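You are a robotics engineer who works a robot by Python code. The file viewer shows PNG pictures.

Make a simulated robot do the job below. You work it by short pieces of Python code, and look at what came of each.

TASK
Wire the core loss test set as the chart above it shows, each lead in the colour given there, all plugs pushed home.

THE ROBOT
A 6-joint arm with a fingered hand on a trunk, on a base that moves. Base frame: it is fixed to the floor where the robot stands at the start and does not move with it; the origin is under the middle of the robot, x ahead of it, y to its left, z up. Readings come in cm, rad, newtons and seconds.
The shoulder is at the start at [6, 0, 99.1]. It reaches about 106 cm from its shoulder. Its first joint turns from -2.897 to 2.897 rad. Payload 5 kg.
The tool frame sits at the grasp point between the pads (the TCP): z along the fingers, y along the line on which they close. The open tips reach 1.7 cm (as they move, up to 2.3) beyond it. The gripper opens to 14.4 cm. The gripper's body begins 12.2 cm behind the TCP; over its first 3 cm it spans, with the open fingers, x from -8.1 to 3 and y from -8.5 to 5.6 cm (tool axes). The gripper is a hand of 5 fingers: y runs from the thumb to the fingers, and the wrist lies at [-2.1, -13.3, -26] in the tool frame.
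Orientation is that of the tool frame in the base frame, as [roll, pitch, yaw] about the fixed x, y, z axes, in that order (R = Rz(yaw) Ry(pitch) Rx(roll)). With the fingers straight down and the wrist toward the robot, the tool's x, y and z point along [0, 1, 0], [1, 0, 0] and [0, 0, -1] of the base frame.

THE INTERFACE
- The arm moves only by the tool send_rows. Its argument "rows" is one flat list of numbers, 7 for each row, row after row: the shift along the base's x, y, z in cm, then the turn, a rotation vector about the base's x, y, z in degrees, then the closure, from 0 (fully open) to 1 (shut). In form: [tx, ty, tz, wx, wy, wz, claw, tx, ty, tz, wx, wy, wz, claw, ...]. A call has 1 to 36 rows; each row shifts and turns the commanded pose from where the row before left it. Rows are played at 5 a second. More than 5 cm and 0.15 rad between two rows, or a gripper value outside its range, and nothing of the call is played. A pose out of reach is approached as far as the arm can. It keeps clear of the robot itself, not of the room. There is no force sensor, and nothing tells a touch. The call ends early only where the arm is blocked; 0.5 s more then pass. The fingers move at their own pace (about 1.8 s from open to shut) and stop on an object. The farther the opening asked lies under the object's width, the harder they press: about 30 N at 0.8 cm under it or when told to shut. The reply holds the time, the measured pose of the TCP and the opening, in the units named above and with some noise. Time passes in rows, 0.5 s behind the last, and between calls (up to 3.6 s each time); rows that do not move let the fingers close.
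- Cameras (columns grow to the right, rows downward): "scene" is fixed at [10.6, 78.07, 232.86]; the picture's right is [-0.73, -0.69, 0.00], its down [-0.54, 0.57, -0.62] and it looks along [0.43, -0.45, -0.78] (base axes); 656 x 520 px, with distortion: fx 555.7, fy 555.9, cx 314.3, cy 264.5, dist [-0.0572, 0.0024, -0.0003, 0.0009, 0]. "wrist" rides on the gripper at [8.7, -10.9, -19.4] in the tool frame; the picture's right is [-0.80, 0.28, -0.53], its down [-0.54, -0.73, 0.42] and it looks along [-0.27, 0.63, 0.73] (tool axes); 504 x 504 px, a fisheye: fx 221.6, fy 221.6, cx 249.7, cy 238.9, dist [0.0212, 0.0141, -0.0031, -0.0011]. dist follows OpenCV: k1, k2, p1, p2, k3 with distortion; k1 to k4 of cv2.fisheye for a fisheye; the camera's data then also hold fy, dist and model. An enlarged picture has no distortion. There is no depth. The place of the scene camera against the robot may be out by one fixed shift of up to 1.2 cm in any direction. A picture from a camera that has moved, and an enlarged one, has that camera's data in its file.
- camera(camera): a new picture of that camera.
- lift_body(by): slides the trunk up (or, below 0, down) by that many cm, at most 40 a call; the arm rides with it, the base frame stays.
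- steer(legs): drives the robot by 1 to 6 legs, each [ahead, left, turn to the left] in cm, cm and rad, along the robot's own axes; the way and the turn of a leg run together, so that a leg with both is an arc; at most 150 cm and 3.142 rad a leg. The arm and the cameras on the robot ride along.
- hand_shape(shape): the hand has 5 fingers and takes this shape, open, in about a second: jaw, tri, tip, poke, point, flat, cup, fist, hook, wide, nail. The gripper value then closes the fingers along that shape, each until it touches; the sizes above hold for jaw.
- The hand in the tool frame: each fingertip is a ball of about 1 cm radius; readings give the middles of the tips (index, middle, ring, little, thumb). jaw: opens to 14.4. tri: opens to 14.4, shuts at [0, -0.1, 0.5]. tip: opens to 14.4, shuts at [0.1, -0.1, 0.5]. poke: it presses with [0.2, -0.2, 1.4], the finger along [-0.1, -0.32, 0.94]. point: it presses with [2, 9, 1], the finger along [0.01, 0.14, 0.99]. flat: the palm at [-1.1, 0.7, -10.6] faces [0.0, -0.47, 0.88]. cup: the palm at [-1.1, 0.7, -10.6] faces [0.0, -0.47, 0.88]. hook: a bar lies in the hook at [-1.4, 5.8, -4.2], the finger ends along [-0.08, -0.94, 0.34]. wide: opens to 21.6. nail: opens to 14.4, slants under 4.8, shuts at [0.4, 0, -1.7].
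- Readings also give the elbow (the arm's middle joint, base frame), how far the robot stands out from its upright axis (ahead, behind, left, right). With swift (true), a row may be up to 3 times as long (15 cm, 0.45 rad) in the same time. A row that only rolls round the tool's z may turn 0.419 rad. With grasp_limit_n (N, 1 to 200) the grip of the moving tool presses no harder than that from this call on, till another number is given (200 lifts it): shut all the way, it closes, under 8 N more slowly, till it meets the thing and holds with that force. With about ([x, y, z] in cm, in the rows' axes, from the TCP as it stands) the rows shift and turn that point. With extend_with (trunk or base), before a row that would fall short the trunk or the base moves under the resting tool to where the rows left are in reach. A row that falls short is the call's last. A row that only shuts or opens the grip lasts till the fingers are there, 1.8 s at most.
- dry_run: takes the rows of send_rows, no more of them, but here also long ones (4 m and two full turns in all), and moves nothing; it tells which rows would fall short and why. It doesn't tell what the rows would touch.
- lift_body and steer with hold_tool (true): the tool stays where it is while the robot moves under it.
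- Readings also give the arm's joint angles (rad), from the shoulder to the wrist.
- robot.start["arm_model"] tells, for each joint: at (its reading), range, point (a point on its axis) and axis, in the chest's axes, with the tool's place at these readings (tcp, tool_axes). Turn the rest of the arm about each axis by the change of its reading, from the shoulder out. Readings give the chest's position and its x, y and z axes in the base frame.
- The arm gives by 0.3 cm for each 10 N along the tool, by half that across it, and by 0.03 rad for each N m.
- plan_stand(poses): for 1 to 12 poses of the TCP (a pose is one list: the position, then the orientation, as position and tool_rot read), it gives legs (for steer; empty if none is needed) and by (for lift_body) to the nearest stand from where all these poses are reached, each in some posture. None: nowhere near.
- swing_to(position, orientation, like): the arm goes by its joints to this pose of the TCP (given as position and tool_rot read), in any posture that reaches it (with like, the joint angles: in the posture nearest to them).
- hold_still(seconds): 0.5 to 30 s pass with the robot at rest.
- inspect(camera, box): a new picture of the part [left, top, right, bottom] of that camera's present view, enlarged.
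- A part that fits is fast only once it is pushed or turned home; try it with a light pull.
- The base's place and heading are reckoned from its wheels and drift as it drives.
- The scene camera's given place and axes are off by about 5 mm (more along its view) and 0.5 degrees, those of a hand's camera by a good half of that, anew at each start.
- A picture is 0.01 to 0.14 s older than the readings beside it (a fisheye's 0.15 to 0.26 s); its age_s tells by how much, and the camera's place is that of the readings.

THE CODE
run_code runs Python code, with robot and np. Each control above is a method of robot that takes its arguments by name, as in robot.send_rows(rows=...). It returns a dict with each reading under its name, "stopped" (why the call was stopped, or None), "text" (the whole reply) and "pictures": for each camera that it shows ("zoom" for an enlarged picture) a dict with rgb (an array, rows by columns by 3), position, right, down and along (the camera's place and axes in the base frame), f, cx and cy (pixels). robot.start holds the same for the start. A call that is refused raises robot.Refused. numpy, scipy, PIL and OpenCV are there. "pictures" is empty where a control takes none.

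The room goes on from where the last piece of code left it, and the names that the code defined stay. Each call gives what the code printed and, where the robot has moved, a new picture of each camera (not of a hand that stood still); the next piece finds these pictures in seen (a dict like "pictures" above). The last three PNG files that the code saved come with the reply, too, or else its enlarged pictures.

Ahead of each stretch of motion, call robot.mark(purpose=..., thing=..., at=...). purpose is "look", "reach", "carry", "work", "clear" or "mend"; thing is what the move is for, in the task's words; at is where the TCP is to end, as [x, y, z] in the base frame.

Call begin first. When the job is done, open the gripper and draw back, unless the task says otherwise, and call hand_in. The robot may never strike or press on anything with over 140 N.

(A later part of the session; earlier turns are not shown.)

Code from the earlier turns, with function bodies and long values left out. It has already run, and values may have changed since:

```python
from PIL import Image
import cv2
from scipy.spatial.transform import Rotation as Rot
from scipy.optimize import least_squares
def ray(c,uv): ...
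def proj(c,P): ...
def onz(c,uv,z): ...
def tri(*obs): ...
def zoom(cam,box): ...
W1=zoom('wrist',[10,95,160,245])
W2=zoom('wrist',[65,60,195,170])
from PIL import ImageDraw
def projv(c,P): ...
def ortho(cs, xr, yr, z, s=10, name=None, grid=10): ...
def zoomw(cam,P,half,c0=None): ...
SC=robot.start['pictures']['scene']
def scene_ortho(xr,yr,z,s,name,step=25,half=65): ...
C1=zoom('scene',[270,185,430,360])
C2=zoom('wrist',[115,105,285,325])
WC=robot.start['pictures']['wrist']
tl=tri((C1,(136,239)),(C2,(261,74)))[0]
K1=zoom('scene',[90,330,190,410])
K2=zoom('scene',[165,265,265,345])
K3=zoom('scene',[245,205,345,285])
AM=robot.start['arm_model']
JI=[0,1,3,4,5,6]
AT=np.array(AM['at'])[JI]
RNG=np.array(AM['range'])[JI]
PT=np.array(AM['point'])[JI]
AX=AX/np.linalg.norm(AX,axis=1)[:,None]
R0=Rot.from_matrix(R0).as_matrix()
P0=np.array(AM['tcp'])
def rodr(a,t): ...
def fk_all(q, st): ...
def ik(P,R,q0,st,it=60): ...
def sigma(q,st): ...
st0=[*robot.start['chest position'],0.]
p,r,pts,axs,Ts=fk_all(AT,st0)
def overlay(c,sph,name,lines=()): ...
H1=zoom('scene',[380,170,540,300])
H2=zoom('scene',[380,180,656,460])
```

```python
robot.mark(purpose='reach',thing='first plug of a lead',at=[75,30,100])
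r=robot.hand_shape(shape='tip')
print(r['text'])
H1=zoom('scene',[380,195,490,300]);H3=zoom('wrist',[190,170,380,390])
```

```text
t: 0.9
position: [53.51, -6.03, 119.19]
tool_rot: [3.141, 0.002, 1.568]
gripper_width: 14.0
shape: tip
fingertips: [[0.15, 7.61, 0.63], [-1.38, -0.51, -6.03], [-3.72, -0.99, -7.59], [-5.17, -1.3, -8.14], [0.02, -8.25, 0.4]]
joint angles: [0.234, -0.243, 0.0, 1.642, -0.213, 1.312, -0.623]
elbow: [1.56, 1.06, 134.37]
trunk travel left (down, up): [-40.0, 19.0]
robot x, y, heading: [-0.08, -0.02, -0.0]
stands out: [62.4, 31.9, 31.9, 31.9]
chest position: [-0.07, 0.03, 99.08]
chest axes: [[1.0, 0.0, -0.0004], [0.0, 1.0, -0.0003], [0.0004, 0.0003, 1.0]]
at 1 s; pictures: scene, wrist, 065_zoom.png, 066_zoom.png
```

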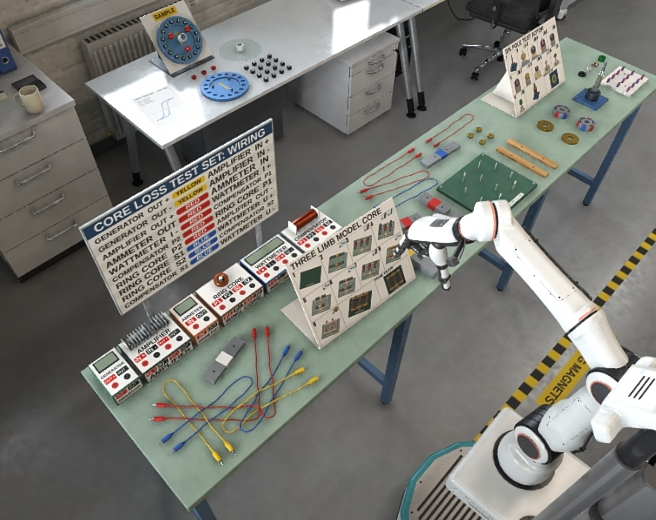

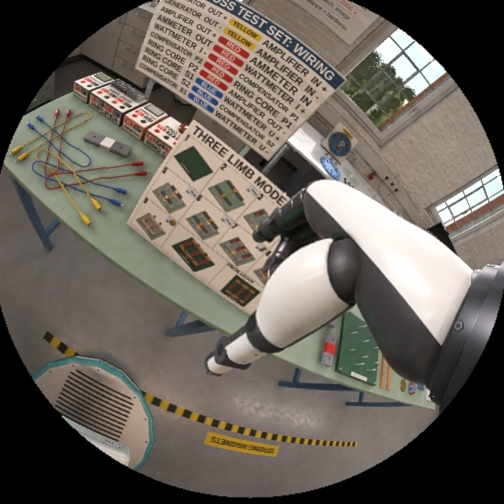

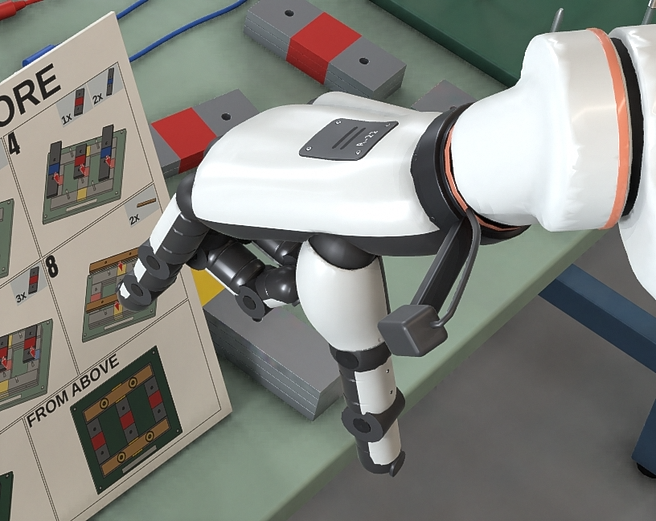

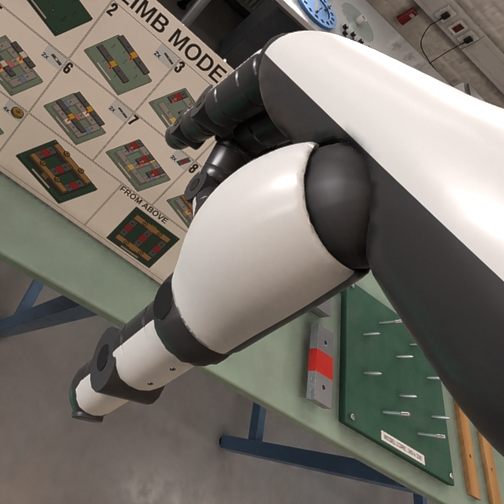

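```python
import time
names=['G+','G-','AI+','AI-','AO+','AO-','MI','MO','RP1','RP2','RS1','RS2','I+','I-','U+','U-','CP1','CP2','CS1','CS2']
px=[(85,189),(141,191.5),(225,196),(281,198.5),(336,201),(391.5,203.5),(476,208),(532,210.5),(616,214),(671.5,217),(727,219.5),(782,223),(866.5,226.5),(922,229),(977.5,232),(1033,234),(1117,238),(1172,241),(1228,243.5),(1283,246)]
SOCK={n:np.array([112-v/14,72-u/14,92.5]) for n,(u,v) in zip(names,px)}
for n in names: print(n,SOCK[n],end='; ')
UP=np.array([0,0,1.])
def az(a): a=np.radians(a);return np.array([np.cos(a),np.sin(a),0])
def Rpick(a,th=38):
    d=az(a);t=np.radians(th);x=np.cos(t)*d+np.sin(t)*UP;z=np.sin(t)*d-np.cos(t)*UP;return np.c_[x,np.cross(z,x),z]
def Rins(a,th=38):
    h=az(a);t=np.radians(th);x=-np.cos(t)*UP+np.sin(t)*h;z=-np.sin(t)*UP-np.cos(t)*h;return np.c_[x,np.cross(z,x),z]
KK=[np.array([[0,-a[2],a[1]],[a[2],0,-a[0]],[-a[1],a[0],0]]) for a in AX]
def fkb(Q,st):
    N=len(Q);R=np.tile(rodr([0,0,1],st[3]),(N,1,1));p=np.tile(np.array(st[:3],float),(N,1));pts=[];axs=[];Ts=[]
    for i in range(6):
        pts.append(p+R@PT[i]);axs.append(R@AX[i]);t=(Q[:,i]-AT[i])[:,None,None]
        Ri=np.eye(3)+np.sin(t)*KK[i]+(1-np.cos(t))*(KK[i]@KK[i])
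        p=p+np.einsum('nij,nj->ni',R,PT[i]-Ri@PT[i]);R=R@Ri;Ts.append((R,p))
    return p+R@P0,R@R0,np.stack(pts,1),np.stack(axs,1),Ts
rs=np.random.RandomState(0)
SEEDS=rs.uniform([-1,-0.5,0.5,-2.8,-2.8,-3],[1,1.2,2,2.8,2.8,3],(40,6))
def ikall(P,R,st):
    Q=SEEDS.copy()
    for k in range(35):
        p,r,pts,axs,_=fkb(Q,st)
        e=np.c_[(P-p)/30,Rot.from_matrix(R@r.transpose(0,2,1)).as_rotvec()];n=np.linalg.norm(e,axis=1)
        J=np.concatenate([np.cross(axs,p[:,None]-pts)/30,axs],2).transpose(0,2,1)
        A=J@J.transpose(0,2,1)+(1e-5+0.02*n*n)[:,None,None]*np.eye(6)
        dq=(J.transpose(0,2,1)@np.linalg.solve(A,e[...,None]))[...,0]
        dq*=np.minimum(1,0.7/(np.abs(dq).max(1)+1e-9))[:,None]
        Q=Q+dq;Q[:,3:]=(Q[:,3:]+np.pi)%(2*np.pi)-np.pi;Q[:,:3]=np.clip(Q[:,:3],RNG[:3,0],RNG[:3,1])
    out=[]
    for q in Q[n<1e-3]:
        if (q>=RNG[:,0]).all() and (q<=RNG[:,1]).all() and not any(np.abs(q-o).max()<0.05 for o in out): out.append(q)
    return sorted(out,key=lambda q:q[4])
# sphere model
HAND=np.array([[0,2.8,-2.5,1.2],[0.5,4,-5.5,1.3],[0.8,4,-8.7,1.6],[0,-2.8,-2.5,1.3],[0.3,-3.8,-6,1.6],[0.7,-4.5,-10,2.7],[0.5,-4.5,-13.5,2.7],
 [-1.5,1.6,-2.9,1.1],[-3.9,1.3,-3.6,1.1],[-6,0.8,-5,1.1],[-2,3.5,-9,2.2],[-5.5,2.5,-10,2.4],[-5,-1,-13,3.2],[-0.5,0,-13,3.2],[-2.1,-4,-16,4.5],[-2.1,-7,-18,4.8],[-2.1,-9.5,-21,4.8],
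 [8.7,-11.3,-20,2.2],[5,-10,-20,1.5]])
def spheres(Q,st):
    p,r,pts,axs,Ts=fkb(Q,st)
    H=p[:,None]+np.einsum('nij,kj->nki',r,HAND[:,:3])
    w=pts[:,4];a5=axs[:,4];a4=axs[:,3]
    A=[w+1.0*a5,w-4.5*a5];rad=[6.3,6.3]
    f0=pts[:,3]
    for t in (0,6,12,18,23): A.append(f0+t*a4);rad.append(5.5)
    A+= [pts[:,2],(pts[:,2]+f0)/2,(pts[:,1]+pts[:,2])/2];rad+=[7.5,6.5,7]
    return np.concatenate([H,np.stack(A,1)],1),np.r_[HAND[:,3],rad]
def box(o,u,v,w):
    u,v,w=[np.array(a,float) for a in (u,v,w)];L=np.array([np.linalg.norm(a) for a in (u,v,w)])
    e1=u/L[0];e2=v-e1*(v@e1);e2/=np.linalg.norm(e2);e3=np.cross(e1,e2);e3*=np.sign(e3@w)
    return np.array(o,float),np.array([e1,e2,e3]),L
OBS={'chart':box([110.6,53,100],[-3.1,-61,0],[0,0,40],[1.5,0,0]),
 'card':box([67.5,16,86.5],[-4.9,-42,0],[14.6,-1.7,26.9],[0.5,0,0]),
 'boxes':box([96.3,69,80],[-4.3,-91,0],[14,-.6,0],[0,0,12.5]),
 'tops':box([103.5,57,80],[-3.7,-79,0],[7,-.3,0],[0,0,16.2]),
 'bench':box([60,73,80],[-11.5,-245,0],[54,-2.5,0],[0,0,6.5]),
 'bar':box([81.2,45.5,86],[3.6,-15.3,0],[4,1,0],[0,0,2.2]),
 'bar2':box([92,-71.5,86],[-2.3,-20,0],[4,-.4,0],[0,0,2.5]),
 'bar3':box([71,-54,86],[0,-5,0],[13,0,0],[0,0,2.5]),
 'plate':box([57,-63,86],[-1.5,-31,0],[24,-1,0],[0,0,7])}
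def clear(Q,st,skip=()):
    S,rad=spheres(np.atleast_2d(Q),st);out={}
    for k,(o,E,L) in OBS.items():
        if k in skip: continue
        l=(S-o)@E.T;d=np.linalg.norm(l-np.clip(l,0,L),axis=-1)-rad;out[k]=d.min(1)
    return out
def minclear(Q,st,skip=()):
    c=clear(Q,st,skip);k=min(c,key=lambda k:c[k].min());return k,round(float(c[k].min()),1)
t=time.time()
for st in ([20,35,110,0],):
  for n in ('G+','AO+','RP1','RS2'):
    for a in (100,125,150,175,200,225):
        print(n,a,[(q.round(1).tolist(),minclear(q,st,('boxes',))) for q in ikall(SOCK[n]+[0,0,2],Rins(a),st)])
print(time.time()-t)
```

```text
G+ [98.5  65.93 92.5 ]; G- [98.32 61.93 92.5 ]; AI+ [98.   55.93 92.5 ]; AI- [97.82 51.93 92.5 ]; AO+ [97.64 48.   92.5 ]; AO- [97.46 44.04 92.5 ]; MI [97.14 38.   92.5 ]; MO [96.96 34.   92.5 ]; RP1 [96.71 28.   92.5 ]; RP2 [96.5  24.04 92.5 ]; RS1 [96.32 20.07 92.5 ]; RS2 [96.07 16.14 92.5 ]; I+ [95.82 10.11 92.5 ]; I- [95.64  6.14 92.5 ]; U+ [95.43  2.18 92.5 ]; U- [95.29 -1.79 92.5 ]; CP1 [95.   -7.79 92.5 ]; CP2 [ 94.79 -11.71  92.5 ]; CS1 [ 94.61 -15.71  92.5 ]; CS2 [ 94.43 -19.64  92.5 ]; G+ 100 [([-0.7, 1.1, 0.8, 2.4, -1.4, -2.1], ('bench', 8.2)), ([-0.7, 1.1, 0.8, -1.5, 1.4, 0.2], ('bench', 8.2))]
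G+ 125 [([-0.7, 0.8, 1.4, 1.9, -0.8, -2.1], ('bench', 8.2)), ([-0.7, 0.8, 1.4, -1.7, 0.8, 0.6], ('bench', 8.2))]
G+ 150 [([-0.5, 0.6, 1.7, 1.0, -0.4, -1.8], ('bench', 8.2)), ([-0.5, 0.6, 1.7, -2.3, 0.4, 1.2], ('bench', 8.2))]
G+ 175 [([-0.4, 0.6, 1.7, -0.8, -0.4, -0.3], ('bench', 8.2)), ([-0.4, 0.6, 1.7, 2.1, 0.4, 2.7], ('bench', 8.2))]
G+ 200 [([-0.2, 0.7, 1.5, -1.4, -0.9, 0.2], ('tops', 6.8)), ([-0.2, 0.7, 1.5, 1.3, 0.9, 2.9], ('tops', 6.8))]
G+ 225 [([-0.1, 0.9, 1.1, -1.6, -1.5, 0.5], ('tops', 5.1)), ([-0.1, 0.9, 1.1, 0.7, 1.5, 2.8], ('tops', 5.1))]
AO+ 100 [([-0.5, 0.8, 1.4, 2.1, -1.1, -2.0], ('tops', 1.6)), ([-0.5, 0.8, 1.4, -1.6, 1.1, 0.6], ('tops', 1.6))]
AO+ 125 [([-0.4, 0.6, 1.8, 1.4, -0.6, -1.9], ('tops', 3.2)), ([-0.4, 0.6, 1.8, -2.0, 0.6, 0.9], ('tops', 3.2))]
AO+ 150 [([-0.2, 0.5, 1.9, 0.1, -0.4, -1.0], ('tops', 4.7))]
AO+ 175 [([-0.0, 0.5, 1.9, -1.1, -0.7, -0.1], ('tops', 5.7)), ([-0.0, 0.5, 1.9, 1.7, 0.7, 2.7], ('tops', 5.7))]
AO+ 200 [([0.1, 0.7, 1.6, -1.5, -1.2, 0.2], ('tops', 4.9)), ([0.1, 0.7, 1.6, 1.0, 1.2, 2.7], ('tops', 4.9))]
AO+ 225 [([0.1, 0.9, 1.2, -1.6, -1.7, 0.5], ('tops', 3.4)), ([0.1, 0.9, 1.2, 0.5, 1.7, 2.6], ('tops', 3.4))]
RP1 100 [([-0.2, 0.6, 1.7, 1.7, -0.8, -1.9], ('tops', 1.5)), ([-0.2, 0.6, 1.7, -1.9, 0.8, 0.8], ('tops', 1.5))]
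RP1 125 [([-0.0, 0.4, 2.0, 0.7, -0.4, -1.4], ('tops', 3.2)), ([-0.0, 0.4, 2.0, -2.7, 0.4, 1.5], ('tops', 3.2))]
RP1 150 [([0.2, 0.4, 2.0, -0.8, -0.5, -0.3], ('tops', 4.7)), ([0.2, 0.4, 2.0, 2.1, 0.5, 2.5], ('tops', 4.7))]
RP1 175 [([0.4, 0.5, 1.8, -1.4, -1.0, 0.1], ('card', -1.7)), ([0.4, 0.5, 1.8, 1.3, 1.0, 2.7], ('card', -2.2))]
RP1 200 [([0.4, 0.8, 1.4, -1.6, -1.5, 0.3], ('card', -4.3)), ([0.4, 0.8, 1.4, 0.7, 1.5, 2.6], ('card', -5.2))]
RP1 225 [([0.4, 1.1, 0.8, -1.5, -2.1, 0.7], ('card', -2.2)), ([0.4, 1.1, 0.8, 0.2, 2.1, 2.3], ('card', -2.2))]
RS2 100 [([0.0, 0.5, 1.8, 1.4, -0.6, -1.9], ('tops', 1.6)), ([0.0, 0.5, 1.8, -2.0, 0.6, 1.0], ('tops', 1.6))]
RS2 125 [([0.2, 0.5, 2.0, 0.0, -0.4, -1.0], ('tops', 3.3))]
RS2 150 [([0.4, 0.5, 1.9, -1.1, -0.7, -0.1], ('card', -3.1)), ([0.4, 0.5, 1.9, 1.7, 0.7, 2.7], ('card', -3.1))]
RS2 175 [([0.5, 0.7, 1.6, -1.5, -1.2, 0.2], ('card', -4.4)), ([0.5, 0.7, 1.6, 1.0, 1.2, 2.7], ('card', -4.4))]
RS2 200 [([0.6, 0.9, 1.2, -1.6, -1.7, 0.5], ('card', -3.7)), ([0.6, 0.9, 1.2, 0.5, 1.7, 2.6], ('card', -5.7))]
RS2 225 []
1.2767300605773926
at 1 s; pictures: none, as the robot has not moved
```

```python
PL={'y1a':(64.7,58.5,177),'y1b':(64.4,54.5,177),'b1a':(78.5,64.8,89),'b1b':(74.2,64.1,89),'r1a':(87.5,60,39),'r1b':(84.7,62.9,46),'r2a':(85.9,25.5,-41),'r2b':(83.5,22.3,-43),'b2a':(74.3,22.8,-68),'b2b':(70.5,21.6,-76),'y2a':(66.6,25.2,-109),'y2b':(61.5,24.5,-104)}
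for st in ([20,35,99,0],[20,35,116,0],[10,35,110,0],[20,55,110,0]):
  print(st)
  for n in ('y1b','b1a','r1a','r2a','b2a','y2a'):
        x,y,a=PL[n]
        print(' ',n,a,[(q.round(1).tolist(),minclear(q,st,('bench',))) for q in ikall(np.array([x,y,87.7]),Rpick(a),st)])
```

```text
[20, 35, 99, 0]
  y1b 177 [([-0.1, 0.5, 1.7, -1.8, -1.8, 2.3], ('bar', 7.9)), ([-0.1, 0.5, 1.7, 0.2, 1.8, -2.0], ('bar', 7.9))]
  b1a 89 [([-0.3, 0.2, 2.2, -1.2, -0.3, 2.0], ('bar', 7.1)), ([-0.3, 0.2, 2.2, 1.8, 0.3, -1.3], ('bar', 7.1))]
  r1a 39 [([-0.6, 0.3, 2.0, 1.9, -0.7, -0.1], ('bar', 4.7)), ([-0.6, 0.3, 2.0, -1.6, 0.7, 2.7], ('bar', 4.7))]
  r2a -41 [([-0.2, 0.5, 1.7, 2.7, -1.6, 0.5], ('bar', 1.1)), ([-0.2, 0.5, 1.7, -1.4, 1.6, 2.6], ('bar', 1.1))]
  b2a -68 [([-0.2, 0.5, 1.7, -1.3, 1.9, 2.8], ('card', 6.4))]
  y2a -109 [([-0.0, 0.6, 1.6, -2.5, -2.3, 1.5], ('card', 8.7)), ([-0.0, 0.6, 1.6, -1.1, 2.3, 2.9], ('card', 8.7))]
[20, 35, 116, 0]
  y1b 177 [([-0.1, 0.8, 1.7, -1.9, -1.5, 1.9], ('bar', 7.9)), ([-0.1, 0.8, 1.7, 0.3, 1.5, -2.1], ('bar', 7.9))]
  b1a 89 [([-0.3, 0.6, 2.2, -0.4, -0.6, 1.3], ('bar', 7.1)), ([-0.3, 0.6, 2.2, 2.4, 0.6, -2.1], ('bar', 7.1))]
  r1a 39 [([-0.6, 0.6, 2.0, 1.4, -0.7, 0.5], ('bar', 4.7)), ([-0.6, 0.6, 2.0, -2.2, 0.7, -3.0], ('bar', 4.7))]
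  r2a -41 [([-0.2, 0.8, 1.7, 2.6, -1.4, 0.6], ('bar', 1.1)), ([-0.2, 0.8, 1.7, -1.4, 1.4, 3.0], ('bar', 1.1))]
  b2a -68 []
  y2a -109 [([-0.0, 0.9, 1.6, -2.8, -1.9, 1.3], ('card', 8.7))]
[10, 35, 110, 0]
  y1b 177 [([-0.1, 0.9, 1.3, -1.8, -1.8, 2.2], ('bar', 7.9)), ([-0.1, 0.9, 1.3, 0.1, 1.8, -2.1], ('bar', 7.9))]
  b1a 89 [([-0.2, 0.6, 1.9, -0.9, -0.4, 1.7], ('bar', 7.1)), ([-0.2, 0.6, 1.9, 2.0, 0.4, -1.6], ('bar', 7.1))]
  r1a 39 [([-0.5, 0.7, 1.8, 1.6, -0.6, 0.1], ('bar', 4.7)), ([-0.5, 0.7, 1.8, -1.8, 0.6, 2.9], ('bar', 4.7))]
  r2a -41 [([-0.2, 0.9, 1.3, 2.7, -1.6, 0.4], ('bar', 1.1)), ([-0.2, 0.9, 1.3, -1.4, 1.6, 2.6], ('bar', 1.1))]
  b2a -68 [([-0.1, 0.9, 1.3, -1.3, 1.9, 2.8], ('card', 6.4))]
  y2a -109 [([-0.0, 1.0, 1.1, -2.5, -2.4, 1.5], ('card', 8.7)), ([-0.0, 1.0, 1.1, -1.2, 2.4, 2.9], ('card', 8.7))]
[20, 55, 110, 0]
  y1b 177 [([0.3, 0.7, 1.7, -2.0, -1.9, 1.9], ('bar', 7.9)), ([0.3, 0.7, 1.7, -0.1, 1.9, -2.4], ('bar', 7.9))]
  b1a 89 [([0.2, 0.4, 2.3, -1.1, -0.8, 1.7], ('bar', 7.1)), ([0.2, 0.4, 2.3, 1.6, 0.8, -1.8], ('bar', 7.1))]
  r1a 39 [([-0.1, 0.4, 2.3, 0.7, -0.5, 0.7], ('bar', 4.7)), ([-0.1, 0.4, 2.3, -2.7, 0.5, -2.7], ('bar', 4.7))]
  r2a -41 [([0.1, 0.7, 1.7, 2.3, -1.2, 0.3], ('bar', 1.1)), ([0.1, 0.7, 1.7, -1.5, 1.2, 2.8], ('bar', 1.1))]
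  b2a -68 [([0.2, 0.7, 1.7, 2.7, -1.5, 0.6], ('card', 6.4)), ([0.2, 0.7, 1.7, -1.3, 1.5, 2.9], ('card', 6.4))]
  y2a -109 [([0.3, 0.8, 1.5, -1.1, 2.0, 3.0], ('card', 8.7))]
at 1 s; pictures: none, as the robot has not moved
```

```python
def margin(q): return min((q-RNG[:,0]).min(),(RNG[:,1]-q).min(),abs(q[4])-0.15,2.45-abs(q[4]),q[2]-0.6)
T=[(n,np.array([*PL[n][:2],87.7]),Rpick(PL[n][2],35)) for n in ('y1b','b1a','r1a','r2a','b2a','y2a')]+[(n,SOCK[n]+[0,0,2],Rins(a,35)) for n,a in (('G+',150),('AO+',140),('MI',135),('RS1',115),('U+',78),('CS2',55))]
print([t[0] for t in T])
for x in (12,22):
 for y in (20,40,55,70):
  for z in (99,116):
    st=[x,y,z,0];o=[]
    for n,P,R in T:
        s=[q for q in ikall(P,R,st) if q[4]<0 and minclear(q,st,('bench','boxes','tops','bar'))[1]>0]
        o.append('%5.2f'%max([margin(q) for q in s]) if s else '  -  ')
    print(st,' '.join(o))
```

```text
['y1b', 'b1a', 'r1a', 'r2a', 'b2a', 'y2a', 'G+', 'AO+', 'MI', 'RS1', 'U+', 'CS2']
[12, 20, 99, 0]  0.54 -0.03  0.53   -    0.06 -0.35   -    0.33  0.29  0.47  0.47   -  
[12, 20, 116, 0]  0.67  0.12  0.63   -     -    0.19  0.31  0.37  0.39  0.52  0.52   -  
[12, 40, 99, 0]  0.47  0.25  0.41  0.09   -   -0.10  0.04  0.01 -0.02  0.12  0.37   -  
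[12, 40, 116, 0]  0.77  0.37  0.42  0.23   -    0.16  0.22  0.30  0.32  0.32  0.43   -  
[12, 55, 99, 0]  0.25  0.52  0.15  0.24   -   -0.05 -0.07 -0.00  0.04 -0.12   -     -  
[12, 55, 116, 0]  0.59  0.53  0.31  0.40  0.09  0.01  0.28  0.32  0.31  0.17  0.02   -  
[12, 70, 99, 0] -0.10  0.64 -0.12  0.30  0.07 -0.21  0.18  0.24  0.28  0.12   -     -  
[12, 70, 116, 0]  0.31  0.69  0.23  0.48  0.20   -    0.37  0.37  0.35  0.07   -     -  
[22, 20, 99, 0]  0.71 -0.13  0.60   -     -    0.09  0.41  0.41  0.37  0.51  0.73   -  
[22, 20, 116, 0]  0.88  0.28  0.69   -     -    0.31  0.43  0.52  0.55  0.62  0.93  0.52
[22, 40, 99, 0]  0.64  0.21  0.43  0.16   -    0.22  0.14  0.11  0.08  0.14  0.65   -  
[22, 40, 116, 0]  0.74  0.27  0.43  0.34  0.00   -    0.42  0.49  0.49  0.48  0.65   -  
[22, 55, 99, 0]  0.43  0.26  0.17  0.35  0.06  0.00  0.04  0.09  0.14 -0.01  0.35   -  
[22, 55, 116, 0]  0.73  0.26  0.29  0.57  0.24   -    0.47  0.50  0.50  0.37  0.43   -  
[22, 70, 99, 0]  0.18  0.42 -0.07  0.46  0.21   -    0.23  0.32  0.36  0.13  0.01   -  
[22, 70, 116, 0]  0.58  0.42  0.32  0.71  0.38   -    0.53  0.54  0.52  0.28  0.12   -
at 1 s; pictures: none, as the robot has not moved
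```

```python
LOG=[]
def keep(r):
    global RD
    RD={k:v for k,v in r.items() if k not in('pictures',)};LOG.append(RD);return r
def pose(r=None):
    r=r or RD
    return np.array(r['position']),Rot.from_euler('xyz',r['tool_rot']).as_matrix()
def qnow(r=None): return np.array((r or RD)['joint angles'])[JI]
def stnow(r=None):
    r=r or RD;a=r['chest axes'][0];return [*r['chest position'],np.arctan2(a[1],a[0])]
def brief(r=None):
    r=r or RD
    print('t',r['t'],'stop',r['stopped'],'pos',r['position'],'rot',r['tool_rot'],'w',r['gripper_width'],'tips',r['fingertips'][0],r['fingertips'][4],'q',qnow(r),'st',np.array(stnow(r)))
robot.mark(purpose='reach',thing='red lead, first plug',at=[74.5,40,136])
keep(robot.lift_body(by=17));brief()
keep(robot.steer(legs=[[21,46,0]]));print(RD['text'])
r=robot.camera(camera='wrist');print(r['text'],r.keys())
```

```text
t 3.5 stop None pos [53.53, -5.83, 136.18] rot [3.141, 0.001, 1.569] w 14.0 tips [0.15, 7.61, 0.63] [0.02, -8.25, 0.4] q [ 0.23 -0.24  1.64 -0.21  1.31 -0.63] st [  0.    -0.08 116.08   0.  ]
t: 6.5
position: [74.4, 39.73, 136.27]
tool_rot: [-3.14, 0.004, 1.575]
gripper_width: 14.0
shape: tip
fingertips: [[0.15, 7.61, 0.63], [-1.28, -0.47, -6.7], [-3.62, -0.98, -7.97], [-5.16, -1.3, -8.71], [0.02, -8.25, 0.4]]
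joint angles: [0.232, -0.241, 0.0, 1.639, -0.215, 1.316, -0.623]
elbow: [22.41, 46.34, 151.18]
trunk travel left (down, up): [-57.0, 2.0]
robot x, y, heading: [20.89, 45.16, 0.008]
stands out: [62.5, 31.9, 31.9, 31.9]
chest position: [20.82, 45.53, 116.09]
chest axes: [[1.0, 0.0059, -0.0003], [-0.0059, 1.0, 0.0], [0.0003, 0.0, 1.0]]
taken dict_keys(['stopped', 'text', 'taken', 'pictures'])
at 7 s; pictures: scene, wrist
```

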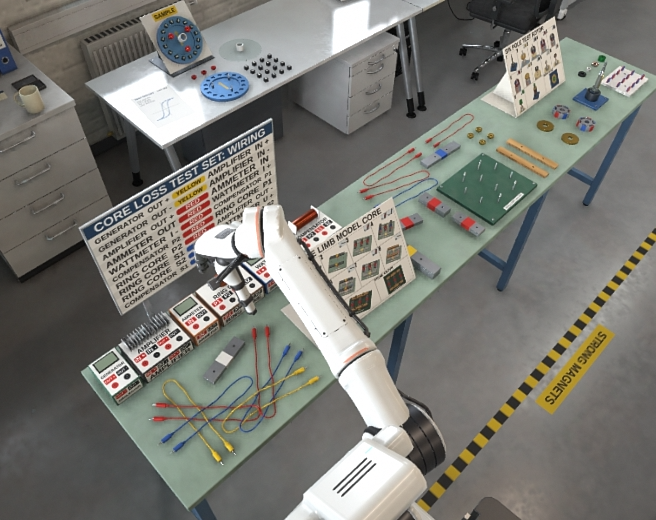

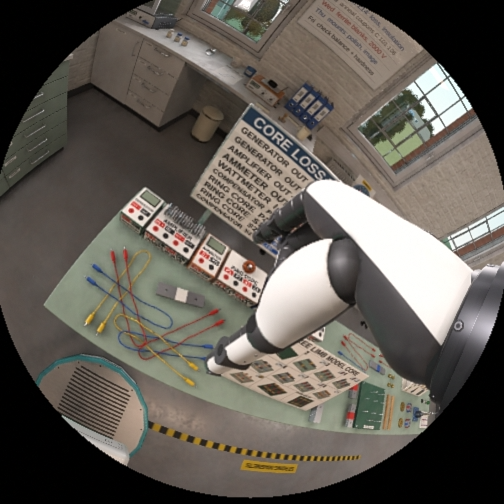

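```python
def cam(name): return robot.camera(camera=name)['pictures'][name]
def zat(name,P,half,c0):
    u,v=proj(c0,P);h,w=c0['rgb'].shape[:2];hv=half*h/w
    u=np.clip(u,half,w-half);v=np.clip(v,hv,h-hv)
    return zoom(name,[u-half,v-hv,u+half,v+hv])
def patch(c,P,rad,s):
    n=int(rad*s);g=(np.arange(-n,n+1))/s
    X,Y=np.meshgrid(P[0]-g,P[1]-g,indexing='ij');Q=np.stack([X,Y,np.full_like(X,P[2])],-1)
    uv=projv(c,Q).astype(np.float32)
    return cv2.remap(np.ascontiguousarray(c['rgb']),uv[...,0],uv[...,1],cv2.INTER_CUBIC),Q
WCn=cam('wrist');SCn=cam('scene')
Z=[zat('wrist',SOCK[n],42,WCn) for n in ('AI+','MO')]
Zs=zat('scene',SOCK['AI+'],27,SCn)
ims=[patch(Z[0],SOCK['G-']+[0,-2,0],8,30)[0],patch(Z[1],SOCK['MO'],8,30)[0],patch(Zs,SOCK['AI+'],8,30)[0]]
Image.fromarray(np.hstack(ims)).save('o1.png')
Image.fromarray(np.hstack([Z[0]['rgb'],Z[1]['rgb']])).save('o2.png')
```

```text
at 7 s; pictures: o1.png, o2.png
```

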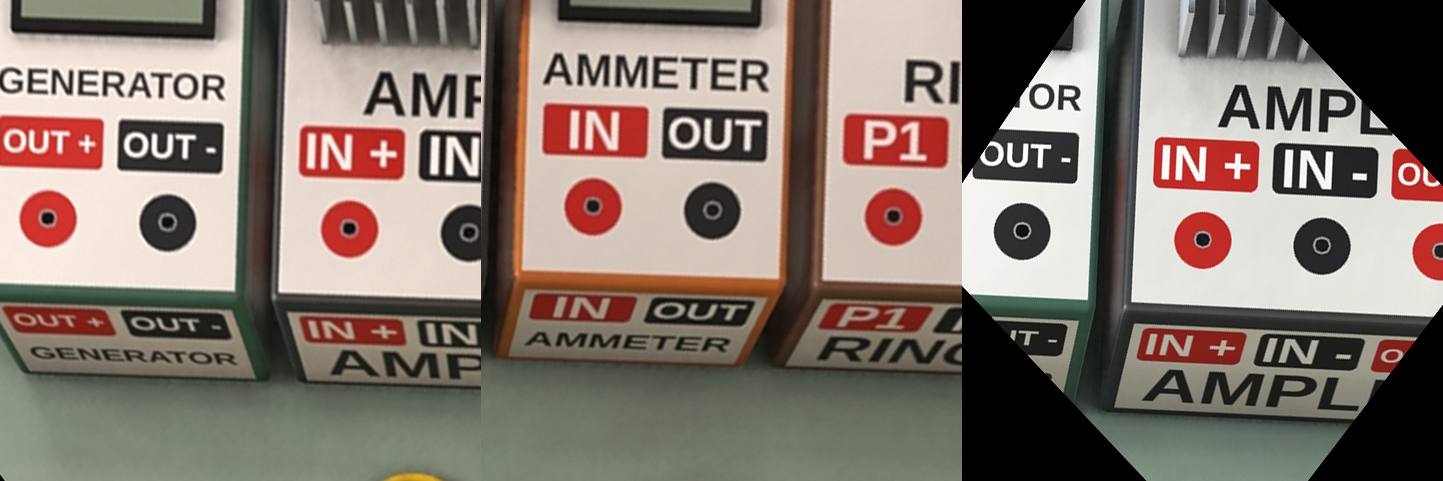

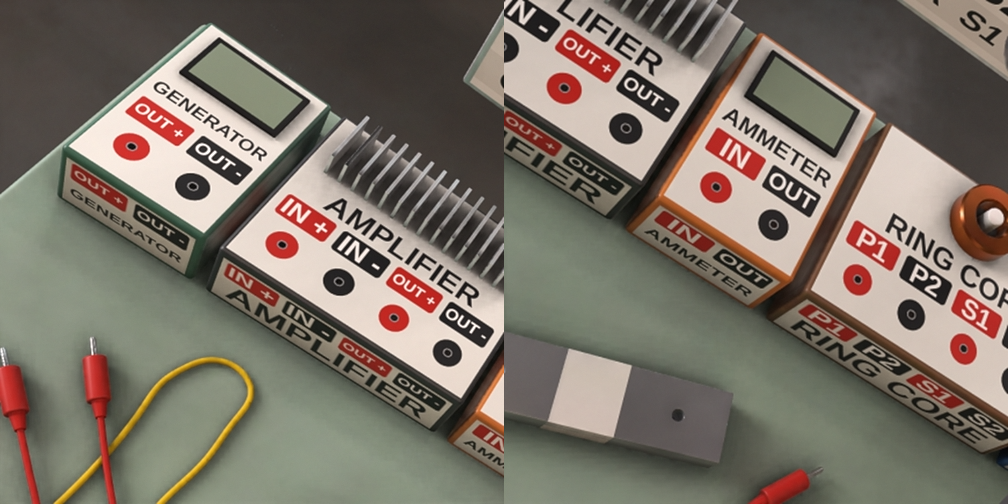

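```python
from scipy.ndimage import map_coordinates,gaussian_filter
def camR(c): return np.c_[c['right'],c['down'],c['along']]
def find_sock(c,P,search=1.6,s=40):
    P=np.array(P,float);h,w=c['rgb'].shape[:2];u,v=proj(c,P)
    if not(10<u<w-10 and 10<v<h-10) or (P-c['position'])@c['along']<3: return None
    im,Q=patch(c,P,search+1.5,s);g=im[...,1].astype(np.float32)
    n=int(1.3*s);yy,xx=np.mgrid[-n:n+1,-n:n+1];rr=np.hypot(xx,yy)/s
    T=np.where(rr<0.95,-1.,np.where(rr<1.3,1.,0)).astype(np.float32)
    m=cv2.matchTemplate(g,T,cv2.TM_CCOEFF_NORMED);_,sc,_,loc=cv2.minMaxLoc(m)
    cx,cy=loc[0]+n,loc[1]+n
    an=np.linspace(0,2*np.pi,72,endpoint=False);r_=np.arange(0.7*s,1.25*s,0.25);gs=gaussian_filter(g,1.0)
    for it in range(2):
        prof=map_coordinates(gs,[cy+np.outer(np.sin(an),r_),cx+np.outer(np.cos(an),r_)],order=1)
        lo=prof[:,:8].mean(1);hi=prof[:,-8:].mean(1);ok=(hi-lo>50)
        if ok.sum()<30: return None
        fr=np.clip((prof-lo[:,None])/np.maximum(hi-lo,1)[:,None],0,1);re=r_[-1]-fr.sum(1)*0.25
        ex=cx+np.cos(an)*re;ey=cy+np.sin(an)*re
        f=least_squares(lambda p:(np.hypot(ex-p[0],ey-p[1])-p[2])[ok],[cx,cy,0.95*s],loss='cauchy',f_scale=0.5)
        cx,cy,rad=f.x;res=np.median(np.abs(f.fun))
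    c0=(im.shape[0]-1)/2
    X=np.array([P[0]-(cy-c0)/s,P[1]-(cx-c0)/s,P[2]])
    return dict(X=X,rad=rad/s,score=sc,n=int(ok.sum()),res=res/s)
VIEWS=[]   # each: dict(kind,stand,pos,R,obs={name:dir in camera})
STAND=1
def add_view(kind,cs,which=None,verbose=True,guess=None,search=1.6):
    V=dict(kind=kind,stand=STAND,pos=np.array(cs[0]['position']),R=Rot.from_matrix(camR(cs[0])).as_matrix(),obs={});best={}
    for c in cs:
        for n in (which or names):
            f=find_sock(c,(guess or SOCK)[n],search)
            if f and f['score']>0.55 and f['n']>60 and f['res']<0.03 and 0.88<f['rad']<1.02 and (n not in best or f['res']<best[n]['res']):
                best[n]=f;d=camR(c).T@(f['X']-c['position']);V['obs'][n]=d/np.linalg.norm(d)
    if verbose:
        for n,f in best.items(): print(n,f['X'],'r %.3f res %.3f'%(f['rad'],f['res']))
    VIEWS.append(V);return V
print('wrist');add_view('wrist',Z+[zat('wrist',SOCK['RS1'],42,WCn)]);
print('scene');add_view('scene',[K1,K2,K3]);
Pz=zat('wrist',[86,61,87.2],42,WCn);Ps=zat('scene',[86,61,87.2],30,SCn)
Image.fromarray(Pz['rgb']).save('o1.png');Image.fromarray(Ps['rgb']).save('o2.png')
```

```text
wrist
G+ [99.04 66.34 92.5 ] r 0.944 res 0.001
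G- [98.9  62.35 92.5 ] r 0.941 res 0.002
AI+ [98.7  56.29 92.5 ] r 0.943 res 0.001
AI- [98.56 52.3  92.5 ] r 0.943 res 0.002
AO+ [98.42 48.3  92.5 ] r 0.943 res 0.001
AO- [98.29 44.32 92.5 ] r 0.940 res 0.002
MI [98.09 38.28 92.5 ] r 0.943 res 0.002
MO [97.95 34.3  92.5 ] r 0.939 res 0.002
RP1 [97.75 28.27 92.5 ] r 0.942 res 0.001
RP2 [97.61 24.29 92.5 ] r 0.941 res 0.002
RS1 [97.47 20.31 92.5 ] r 0.941 res 0.002
RS2 [97.34 16.35 92.5 ] r 0.937 res 0.003
scene
G+ [98.48 65.91 92.5 ] r 0.945 res 0.002
G- [98.29 61.94 92.5 ] r 0.942 res 0.002
AI+ [98.   55.91 92.5 ] r 0.943 res 0.002
AI- [97.8  51.94 92.5 ] r 0.944 res 0.002
AO+ [97.61 47.96 92.5 ] r 0.943 res 0.002
AO- [97.44 44.   92.5 ] r 0.941 res 0.002
MI [97.15 37.98 92.5 ] r 0.942 res 0.003
MO [96.95 34.02 92.5 ] r 0.940 res 0.003
RP1 [96.66 28.   92.5 ] r 0.942 res 0.002
RP2 [96.47 24.03 92.5 ] r 0.942 res 0.002
RS1 [96.28 20.06 92.5 ] r 0.942 res 0.002
RS2 [96.08 16.11 92.5 ] r 0.939 res 0.003
I+ [95.81 10.1  92.5 ] r 0.941 res 0.002
I- [95.62  6.14 92.5 ] r 0.942 res 0.002
U+ [95.43  2.18 92.5 ] r 0.940 res 0.003
U- [95.24 -1.77 92.5 ] r 0.938 res 0.003
CP1 [94.96 -7.77 92.5 ] r 0.940 res 0.002
CP2 [ 94.77 -11.73  92.5 ] r 0.940 res 0.002
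CS1 [ 94.58 -15.69  92.5 ] r 0.939 res 0.002
CS2 [ 94.39 -19.64  92.5 ] r 0.939 res 0.003
at 7 s; pictures: o1.png, o2.png
```

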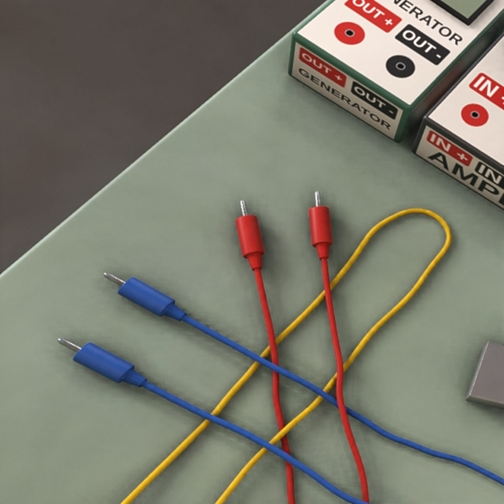

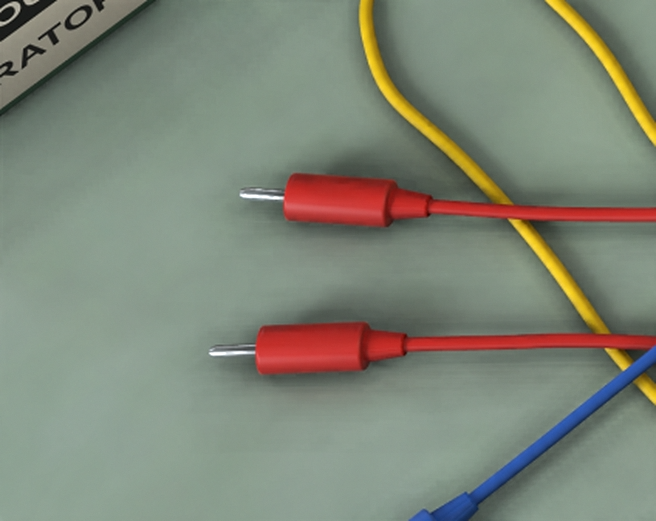

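```python
PR,PLn,PIN=0.7,3.0,1.5
def colness(rgb,col):
    f=rgb.astype(np.float32);R_,G_,B_=f[...,0],f[...,1],f[...,2]
    if col=='r': return R_-G_
    if col=='y': return (R_+G_)/2-B_
    return B_-R_
def unit(v): v=np.array(v,float);return v/np.linalg.norm(v)
def sil(c,C,a,R=None,L=None,relief=True):
    # silhouette samples: (t, radial vector, outward 3D hint, kind)
    R=R or PR;L=L or PLn;o=np.array(c['position']);w=o-C;v=w-(w@a)*a;D=np.linalg.norm(v);v/=D;b=np.cross(a,v);out=[]
    for sg in(1,-1):
        n=R/D*v+sg*np.sqrt(1-(R/D)**2)*b
        for t in np.linspace(-L/2+.2,L/2-.2,22): out.append((t,R*n,a,n,'side'))
        if relief:
            for t in np.linspace(.35,1.0,6):
                if t*np.sqrt(1-(unit(w)@a)**2)>R*abs(unit(w)@a)+0.1: out.append((-L/2-t,(0.45-0.15*t/1.2)*n,a,n,'rel'))
    for e in(1,-1):
        facing=e*(w@a-e*L/2)>0
        for ph in np.linspace(-1.15,1.15,17):
            n=(-1 if facing else 1)*np.cos(ph)*v+np.sin(ph)*b
            if abs(np.sin(ph))*R<(0.28 if e==1 else 0.52): continue
            out.append((e*L/2,R*n,np.cross(a,n),e*a+0.3*n,'front' if e==1 else 'rear'))
    return out
def edges(c,col,C,a,rng,R=None,L=None,minc=35):
    key='_c'+col
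    if key not in c: c[key]=gaussian_filter(colness(c['rgb'],col),0.8)
    F=c[key];S=sil(c,C,a,R,L);P=np.array([C+t*a+r for t,r,_,_,_ in S]);uv=projv(c,P)
    tg=projv(c,P+0.01*np.array([s[2] for s in S]))-uv;nn=np.c_[-tg[:,1],tg[:,0]];nn/=np.linalg.norm(nn,axis=1)[:,None]
    ow=projv(c,P+0.01*np.array([s[3] for s in S]))-uv;nn*=np.sign((nn*ow).sum(1))[:,None]
    pxs=c['f']/((C-c['position'])@c['along']);m=max(4,rng*pxs);ts=np.arange(-m-3,m+3.01,0.25)
    pr=map_coordinates(F,[uv[:,1:]+nn[:,1:]*ts,uv[:,:1]+nn[:,:1]*ts],order=1,mode='nearest');g=-np.gradient(pr,axis=1);E=[]
    h,w=F.shape
    for i,s in enumerate(S):
        if not(2<uv[i,0]<w-3 and 2<uv[i,1]<h-3): continue
        k=12+np.argmax(g[i,12:-12]);seg=np.clip(g[i,k-10:k+11],0,None)
        if seg.sum()<minc or pr[i,k+10]>0.55*pr[i,k-10]+10: continue
        seg=np.clip(seg-0.3*seg.max(),0,None);t=(seg*ts[k-10:k+11]).sum()/seg.sum()
        E.append((s[0],s[1],uv[i]+t*nn[i],nn[i],s[4],pxs))
    return E
def fit_plug(cs,col,C,a,prior=None,dims=False,rngs=(0.5,0.3,0.15,0.08,0.06),wt=None):
    C=np.array(C,float);a=unit(a);R,L=PR,PLn
    for rng in rngs:
        Es=[edges(c,col,C,a,rng,R,L) for c in cs]
        e1=unit(np.cross(a,[0.3,0.2,1]));e2=np.cross(a,e1)
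        D=[(np.array([e[0] for e in E]),np.array([e[1] for e in E]),np.array([e[2] for e in E]),np.array([e[3] for e in E]),np.array([e[4]=='rel' for e in E]),E[0][5]) if E else None for E in Es]
        def res(p,split=False):
            Rm=Rot.from_rotvec(p[3]*e1+p[4]*e2).as_matrix();C2=C+p[:3];a2=Rm@a;o=[]
            for c,d in zip(cs,D):
                if d is None: continue
                t,r,uv,nn,rel,pxs=d
                P=C2+np.outer(t*(1+p[6]),a2)+(r@Rm.T)*np.where(rel,1+p[7],1+p[5])[:,None]
                x=((projv(c,P)-uv)*nn).sum(1)/max(0.5,rng*pxs/6)
                o.append(np.sign(x)*np.sqrt(np.log1p(x*x)))
            if split: return o
            o.append(p[5:7]*(0.1 if dims else 1e4));o.append(p[7:]*10);o.append(p[:5]*0.05)
            if prior: o.append(np.array(prior(C2,a2)))
            return np.concatenate(o)
        f=least_squares(res,np.zeros(8),x_scale=[1,1,1,.3,.3,.3,.3,.3],diff_step=None,max_nfev=25);p=f.x
        sp=res(p,True)
        a=Rot.from_rotvec(p[3]*e1+p[4]*e2).apply(a);C=C+p[:3]
        if dims: R*=1+p[5];L*=1+p[6]
    return dict(C=C,a=a,R=R,L=L,Es=Es,n=[len(E) for E in Es],rms=[round(float(np.median(np.abs(s))),2) for s in sp],cs=cs,rel=p[7])
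def draw_fit(F,name,extra=()):
    ims=[]
    for c,E in zip(F['cs'],F['Es']):
        I=Image.fromarray(c['rgb']).resize((c['rgb'].shape[1]*2,c['rgb'].shape[0]*2),Image.BICUBIC);D=ImageDraw.Draw(I)
        for t,r,*_ in sil(c,F['C'],F['a'],F['R'],F['L']):
            u,v=2*proj(c,F['C']+t*F['a']+r)+.5;D.ellipse([u-1,v-1,u+1,v+1],fill='cyan')
        for e in E:
            u,v=2*e[2]+.5;D.point([u,v],fill='white')
        for P in [F['C']+F['a']*(F['L']/2+PIN),*extra]:
            u,v=2*proj(c,P)+.5;D.line([u-5,v,u+5,v],fill='lime');D.line([u,v-5,u,v+5],fill='lime')
        u,v=2*proj(c,F['C']);s=max(160,int(2*4.2*c['f']/((F['C']-c['position'])@c['along'])))
        ims.append(np.array(I.crop([int(u-s),int(v-s),int(u+s),int(v+s)]).resize((640,640),Image.BICUBIC)))
    Image.fromarray(np.hstack(ims)).save(name)
def flat(z): return lambda C,a:[(C[2]-z)/0.005,a[2]/0.002]
def azof(a): return np.degrees(np.arctan2(a[1],a[0]))
F=fit_plug([Ps],'r',onz(Ps,(338,200),87.2),az(40),flat(87.2),dims=True);print(F['C'],azof(F['a']),F['R'],F['L'],F['n'],F['rms'],F['rel']);draw_fit(F,'o1.png')
F=fit_plug([Pz],'r',onz(Pz,(320,226),87.2),az(40),flat(87.2),dims=True);print(F['C'],azof(F['a']),F['R'],F['L'],F['n'],F['rms'],F['rel']);draw_fit(F,'o2.png')
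```

```text
[87.21 59.89 87.2 ] 39.3349350296709 0.6004925643510192 2.624155590942988 [68] [0.15] -0.11748054807011273
[87.85 60.17 87.2 ] 40.11032556637835 0.6019448379824625 2.5039099280211046 [68] [0.09] -0.1153949858930394
at 7 s; pictures: o1.png, o2.png
```

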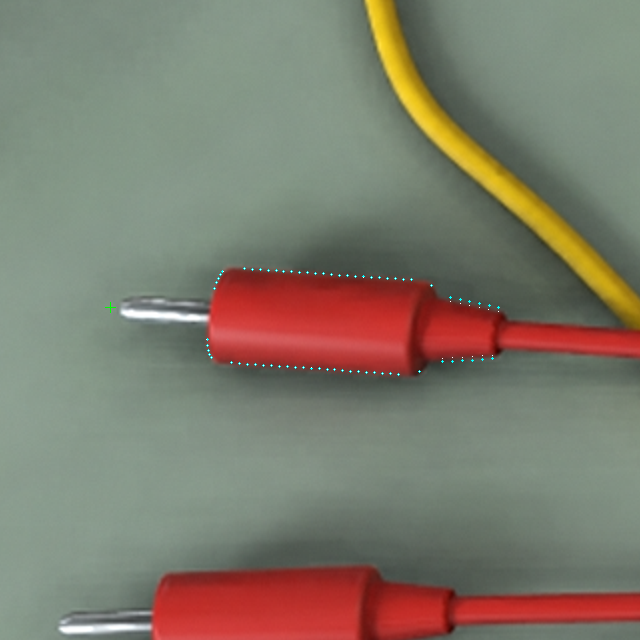

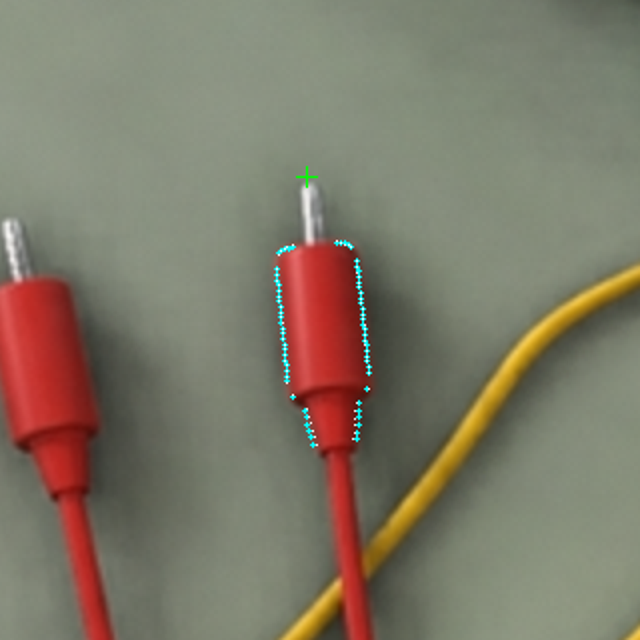

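```python
PR,PLn,PIN=0.6,2.58,1.38
def q7(q): return [float(q[0]),float(q[1]),0.,*map(float,q[2:])]
def eul(R): return Rot.from_matrix(R).as_euler('xyz').tolist()
st=stnow();P=np.array([87.6,60,101.]);R=Rpick(40,35)
sol=[q for q in ikall(P,R,st) if q[4]<0];print(sol)
Q=np.linspace(qnow(),sol[0],20);print(minclear(Q,st),fkb(Q,st)[0][::3])
robot.mark(purpose='reach',thing='red lead, first plug',at=[87.85,60.2,87.6])
keep(robot.swing_to(position=P.tolist(),orientation=eul(R),like=q7(sol[0])));print(RD['text'])
```

```text
[array([-0.33,  0.24,  2.19,  1.55, -0.49, -0.04])]
('boxes', 11.7) [[ 74.28  39.86 136.3 ]
 [ 80.93  47.49 132.21]
 [ 85.96  54.51 128.42]
 [ 89.57  59.76 124.2 ]
 [ 91.67  62.67 118.75]
 [ 91.76  63.08 111.74]
 [ 89.15  61.13 103.7 ]]
t: 10.8
position: [87.47, 60.09, 101.02]
tool_rot: [3.139, -0.613, 0.7]
gripper_width: 14.0
shape: tip
fingertips: [[0.15, 7.61, 0.63], [-1.28, -0.47, -6.7], [-3.62, -0.98, -7.97], [-5.16, -1.3, -8.71], [0.02, -8.25, 0.4]]
joint angles: [-0.335, 0.23, 0.0, 2.197, 1.553, -0.487, -0.04]
elbow: [37.59, 49.4, 149.67]
trunk travel left (down, up): [-57.0, 2.0]
robot x, y, heading: [20.89, 45.16, 0.008]
stands out: [73.7, 31.9, 31.9, 31.9]
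chest position: [20.87, 45.48, 116.11]
chest axes: [[1.0, 0.0059, -0.0008], [-0.0059, 1.0, -0.0007], [0.0008, 0.0007, 1.0]]
at 11 s; pictures: scene, wrist
```

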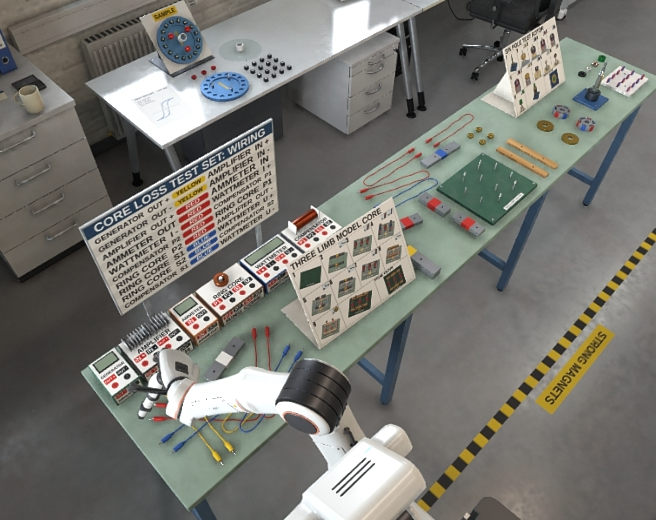

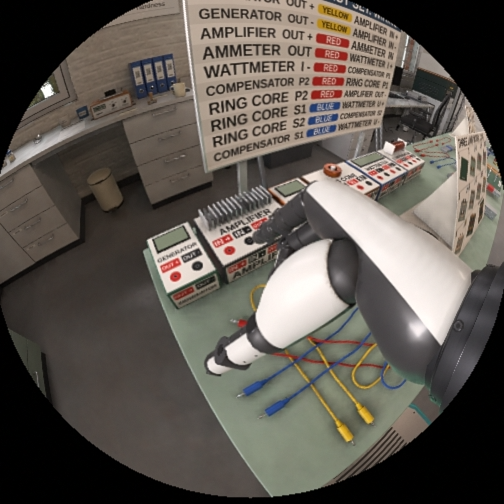

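```python
LM={n:SOCK[n]+[0.8,0.3,0] for n in names}
WCn=seen['wrist']
Z=[zat('wrist',LM[n],42,WCn) for n in ('G+','AI+','U-')]
add_view('wrist',Z,guess=LM)
STAND=0;add_view('wrist',[W2],which=names[:8]);STAND=1
CAL=dict(mount=np.zeros(6),scene=np.zeros(6),stand={})
PIV=np.array([95,25,92.5])
def st_tf(s,pos,R,cal=None):
    o=(cal or CAL)['stand'].get(s)
    if o is None: return pos,R
    Rs=Rot.from_rotvec(o[3:]).as_matrix();return PIV+Rs@(pos-PIV)+o[:3],Rs@R
def view_pose(kind,s,pos,R,cal=None):
    cal=cal or CAL
    if kind=='scene': return pos+cal['scene'][:3],Rot.from_rotvec(cal['scene'][3:]).as_matrix()@R
    m=cal['mount'];return st_tf(s,pos+R@m[:3],R@Rot.from_rotvec(m[3:]).as_matrix(),cal)
def bundle(verbose=True):
    global LM,CAL
    stands=sorted({V['stand'] for V in VIEWS if V['kind']=='wrist'}-{1});Wv=[V for V in VIEWS if V['obs']]
    def unpack(p):
        cal=dict(mount=p[:6],scene=p[6:12],stand={s:p[12+6*i:18+6*i] for i,s in enumerate(stands)});k=12+6*len(stands)
        L=np.c_[p[k:k+40].reshape(20,2),np.zeros(20)];L[:,2]=p[k+40]+p[k+41]*(L[:,1]-25);return cal,L,p[k+42:].reshape(-1,6),p[k+41]
    def res(p,split=False):
        cal,L,dv,sl=unpack(p);o=[]
        for V,d in zip(Wv,dv):
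            pos,R=view_pose(V['kind'],V['stand'],V['pos'],V['R'],cal);pos=pos+d[:3];R=R@Rot.from_rotvec(d[3:]).as_matrix()
            X=(L[[names.index(n) for n in V['obs']]]-pos)@R;dist=np.linalg.norm(X,axis=1)[:,None]
            o.append(((X/dist-np.array(list(V['obs'].values())))/np.hypot(0.00005 if V['kind']=='scene' else 0.0003,0.005/dist)).ravel())
        if split: return o,dv
        o+=[cal['mount']/[.2,.2,.2,.004,.004,.004],cal['scene']/[1,1,1,.008,.008,.008],[sl/0.001]]
        o+=[x/[2,2,.08,.001,.001,.03] for x in cal['stand'].values()]
        o+=[d/([.04,.04,.04,.001,.001,.001] if V['kind']=='wrist' else [.001,.001,.001,1e-5,1e-5,1e-5]) for V,d in zip(Wv,dv)]
        return np.concatenate(o)
    p0=np.r_[CAL['mount'],CAL['scene'],np.concatenate([CAL['stand'].get(s,np.zeros(6)) for s in stands]+[[]]),np.array([LM[n][:2] for n in names]).ravel(),LM['RP2'][2],0,np.zeros(6*len(Wv))]
    f=least_squares(res,p0,x_scale='jac',loss='soft_l1',f_scale=2,max_nfev=30);cal,L,dv,sl=unpack(f.x);CAL=cal;LM={n:L[i] for i,n in enumerate(names)}
    if verbose:
        sd=np.sqrt(np.diag(np.linalg.inv(f.jac.T@f.jac)));k=12+6*len(stands)
        print('mount',CAL['mount'][:3],CAL['mount'][3:]*1000,'sd',sd[:3],sd[3:6]*1000);print('scene',CAL['scene'][:3],CAL['scene'][3:]*1000);print('stands',{s:(v[:3],v[3:]*1000) for s,v in CAL['stand'].items()})
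        print('z',L[[0,9,19],2],'sd',sd[k+40],'pitch',np.linalg.norm(np.diff(L,axis=0),axis=1).round(3).tolist())
        o,dv=res(f.x,True);print('rms',[round(float(np.sqrt((x**2).mean())),2) for x in o]);print('dv',[(round(np.linalg.norm(d[:3]),2),round(np.linalg.norm(d[3:])*1000,1)) for d in dv])
def fix(c,kind,s=None):
    pos,R=view_pose(kind,STAND if s is None else s,np.array(c['position']),Rot.from_matrix(camR(c)).as_matrix())
    d=dict(c);d.update(position=pos,right=R[:,0],down=R[:,1],along=R[:,2]);return d
bundle()
Pt,Rt=pose(LOG[0]);Pt=np.array([53.51,-6.03,119.19])
Ps0,Rs0=st_tf(0,Pt,Rt)
for n,(a,b) in {'mid joint':((250,302),(200,187)),'index tip':((128,290),(181,131)),'thumb tip':((380,460),(88,398)),'thumb IP':((360,427),(103,356))}.items():
    X,e=tri((fix(H1,'scene'),a),(fix(H3,'wrist',0),b));print(n,Rs0.T@(X-Ps0),e)
H4=zoom('scene',[125,335,215,430]);H5=zoom('wrist',[235,185,335,285])
Image.fromarray(H4['rgb']).save('o1.png');Image.fromarray(H5['rgb']).save('o2.png')
```

```text
G+ [99.37 66.31 92.5 ] r 0.953 res 0.001
G- [99.26 62.31 92.5 ] r 0.949 res 0.002
AI+ [99.08 56.24 92.5 ] r 0.952 res 0.001
RS2 [97.86 16.08 92.5 ] r 0.935 res 0.007
I+ [97.67 10.   92.5 ] r 0.936 res 0.006
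I- [97.54  5.99 92.5 ] r 0.935 res 0.006
U+ [97.42  1.99 92.5 ] r 0.935 res 0.005
U- [97.3  -2.01 92.5 ] r 0.929 res 0.008
CP1 [97.12 -8.09 92.5 ] r 0.936 res 0.006
CP2 [ 97.   -12.09  92.5 ] r 0.933 res 0.008
CS1 [ 96.87 -16.1   92.5 ] r 0.936 res 0.007
CS2 [ 96.75 -20.1   92.5 ] r 0.932 res 0.008
G+ [98.69 66.   92.5 ] r 0.923 res 0.004
G- [98.55 62.05 92.5 ] r 0.916 res 0.006
AI+ [98.33 56.04 92.5 ] r 0.924 res 0.005
AI- [98.19 52.07 92.5 ] r 0.923 res 0.007
AO+ [98.04 48.11 92.5 ] r 0.926 res 0.005
AO- [97.9  44.16 92.5 ] r 0.918 res 0.005
MI [97.68 38.15 92.5 ] r 0.920 res 0.004
MO [97.54 34.2  92.5 ] r 0.914 res 0.003
mount [ 0.02 -0.    0.01] [0.08 3.33 5.04] sd [0.15 0.12 0.2 ] [1.7  1.88 2.54]
scene [ 0.02 -0.56  0.4 ] [ 0.06 -2.68  9.68]
stands {0: (array([0.05, 0.01, 0.03]), array([ 0.31, -0.02,  5.4 ]))}
z [92.54 92.55 92.55] sd 0.24028303090890452 pitch [3.991, 6.065, 3.998, 3.996, 3.98, 6.056, 3.981, 6.052, 3.987, 3.987, 3.977, 6.039, 3.981, 3.98, 3.972, 6.035, 3.977, 3.976, 3.968]
rms [0.21, 0.09, 0.15, 0.08]
dv [(np.float64(0.0), np.float64(1.0)), (np.float64(0.0), np.float64(0.0)), (np.float64(0.0), np.float64(1.0)), (np.float64(0.01), np.float64(0.5))]
mid joint [ 0.61  0.24 -5.3 ] [0.08, 0.08]
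index tip [0.33 7.68 0.02] [0.01, 0.01]
thumb tip [ 0.63 -9.05 -0.48] [0.07, 0.07]
thumb IP [ 1.85 -7.95 -3.45] [0.01, 0.01]
at 11 s; pictures: o1.png, o2.png
```

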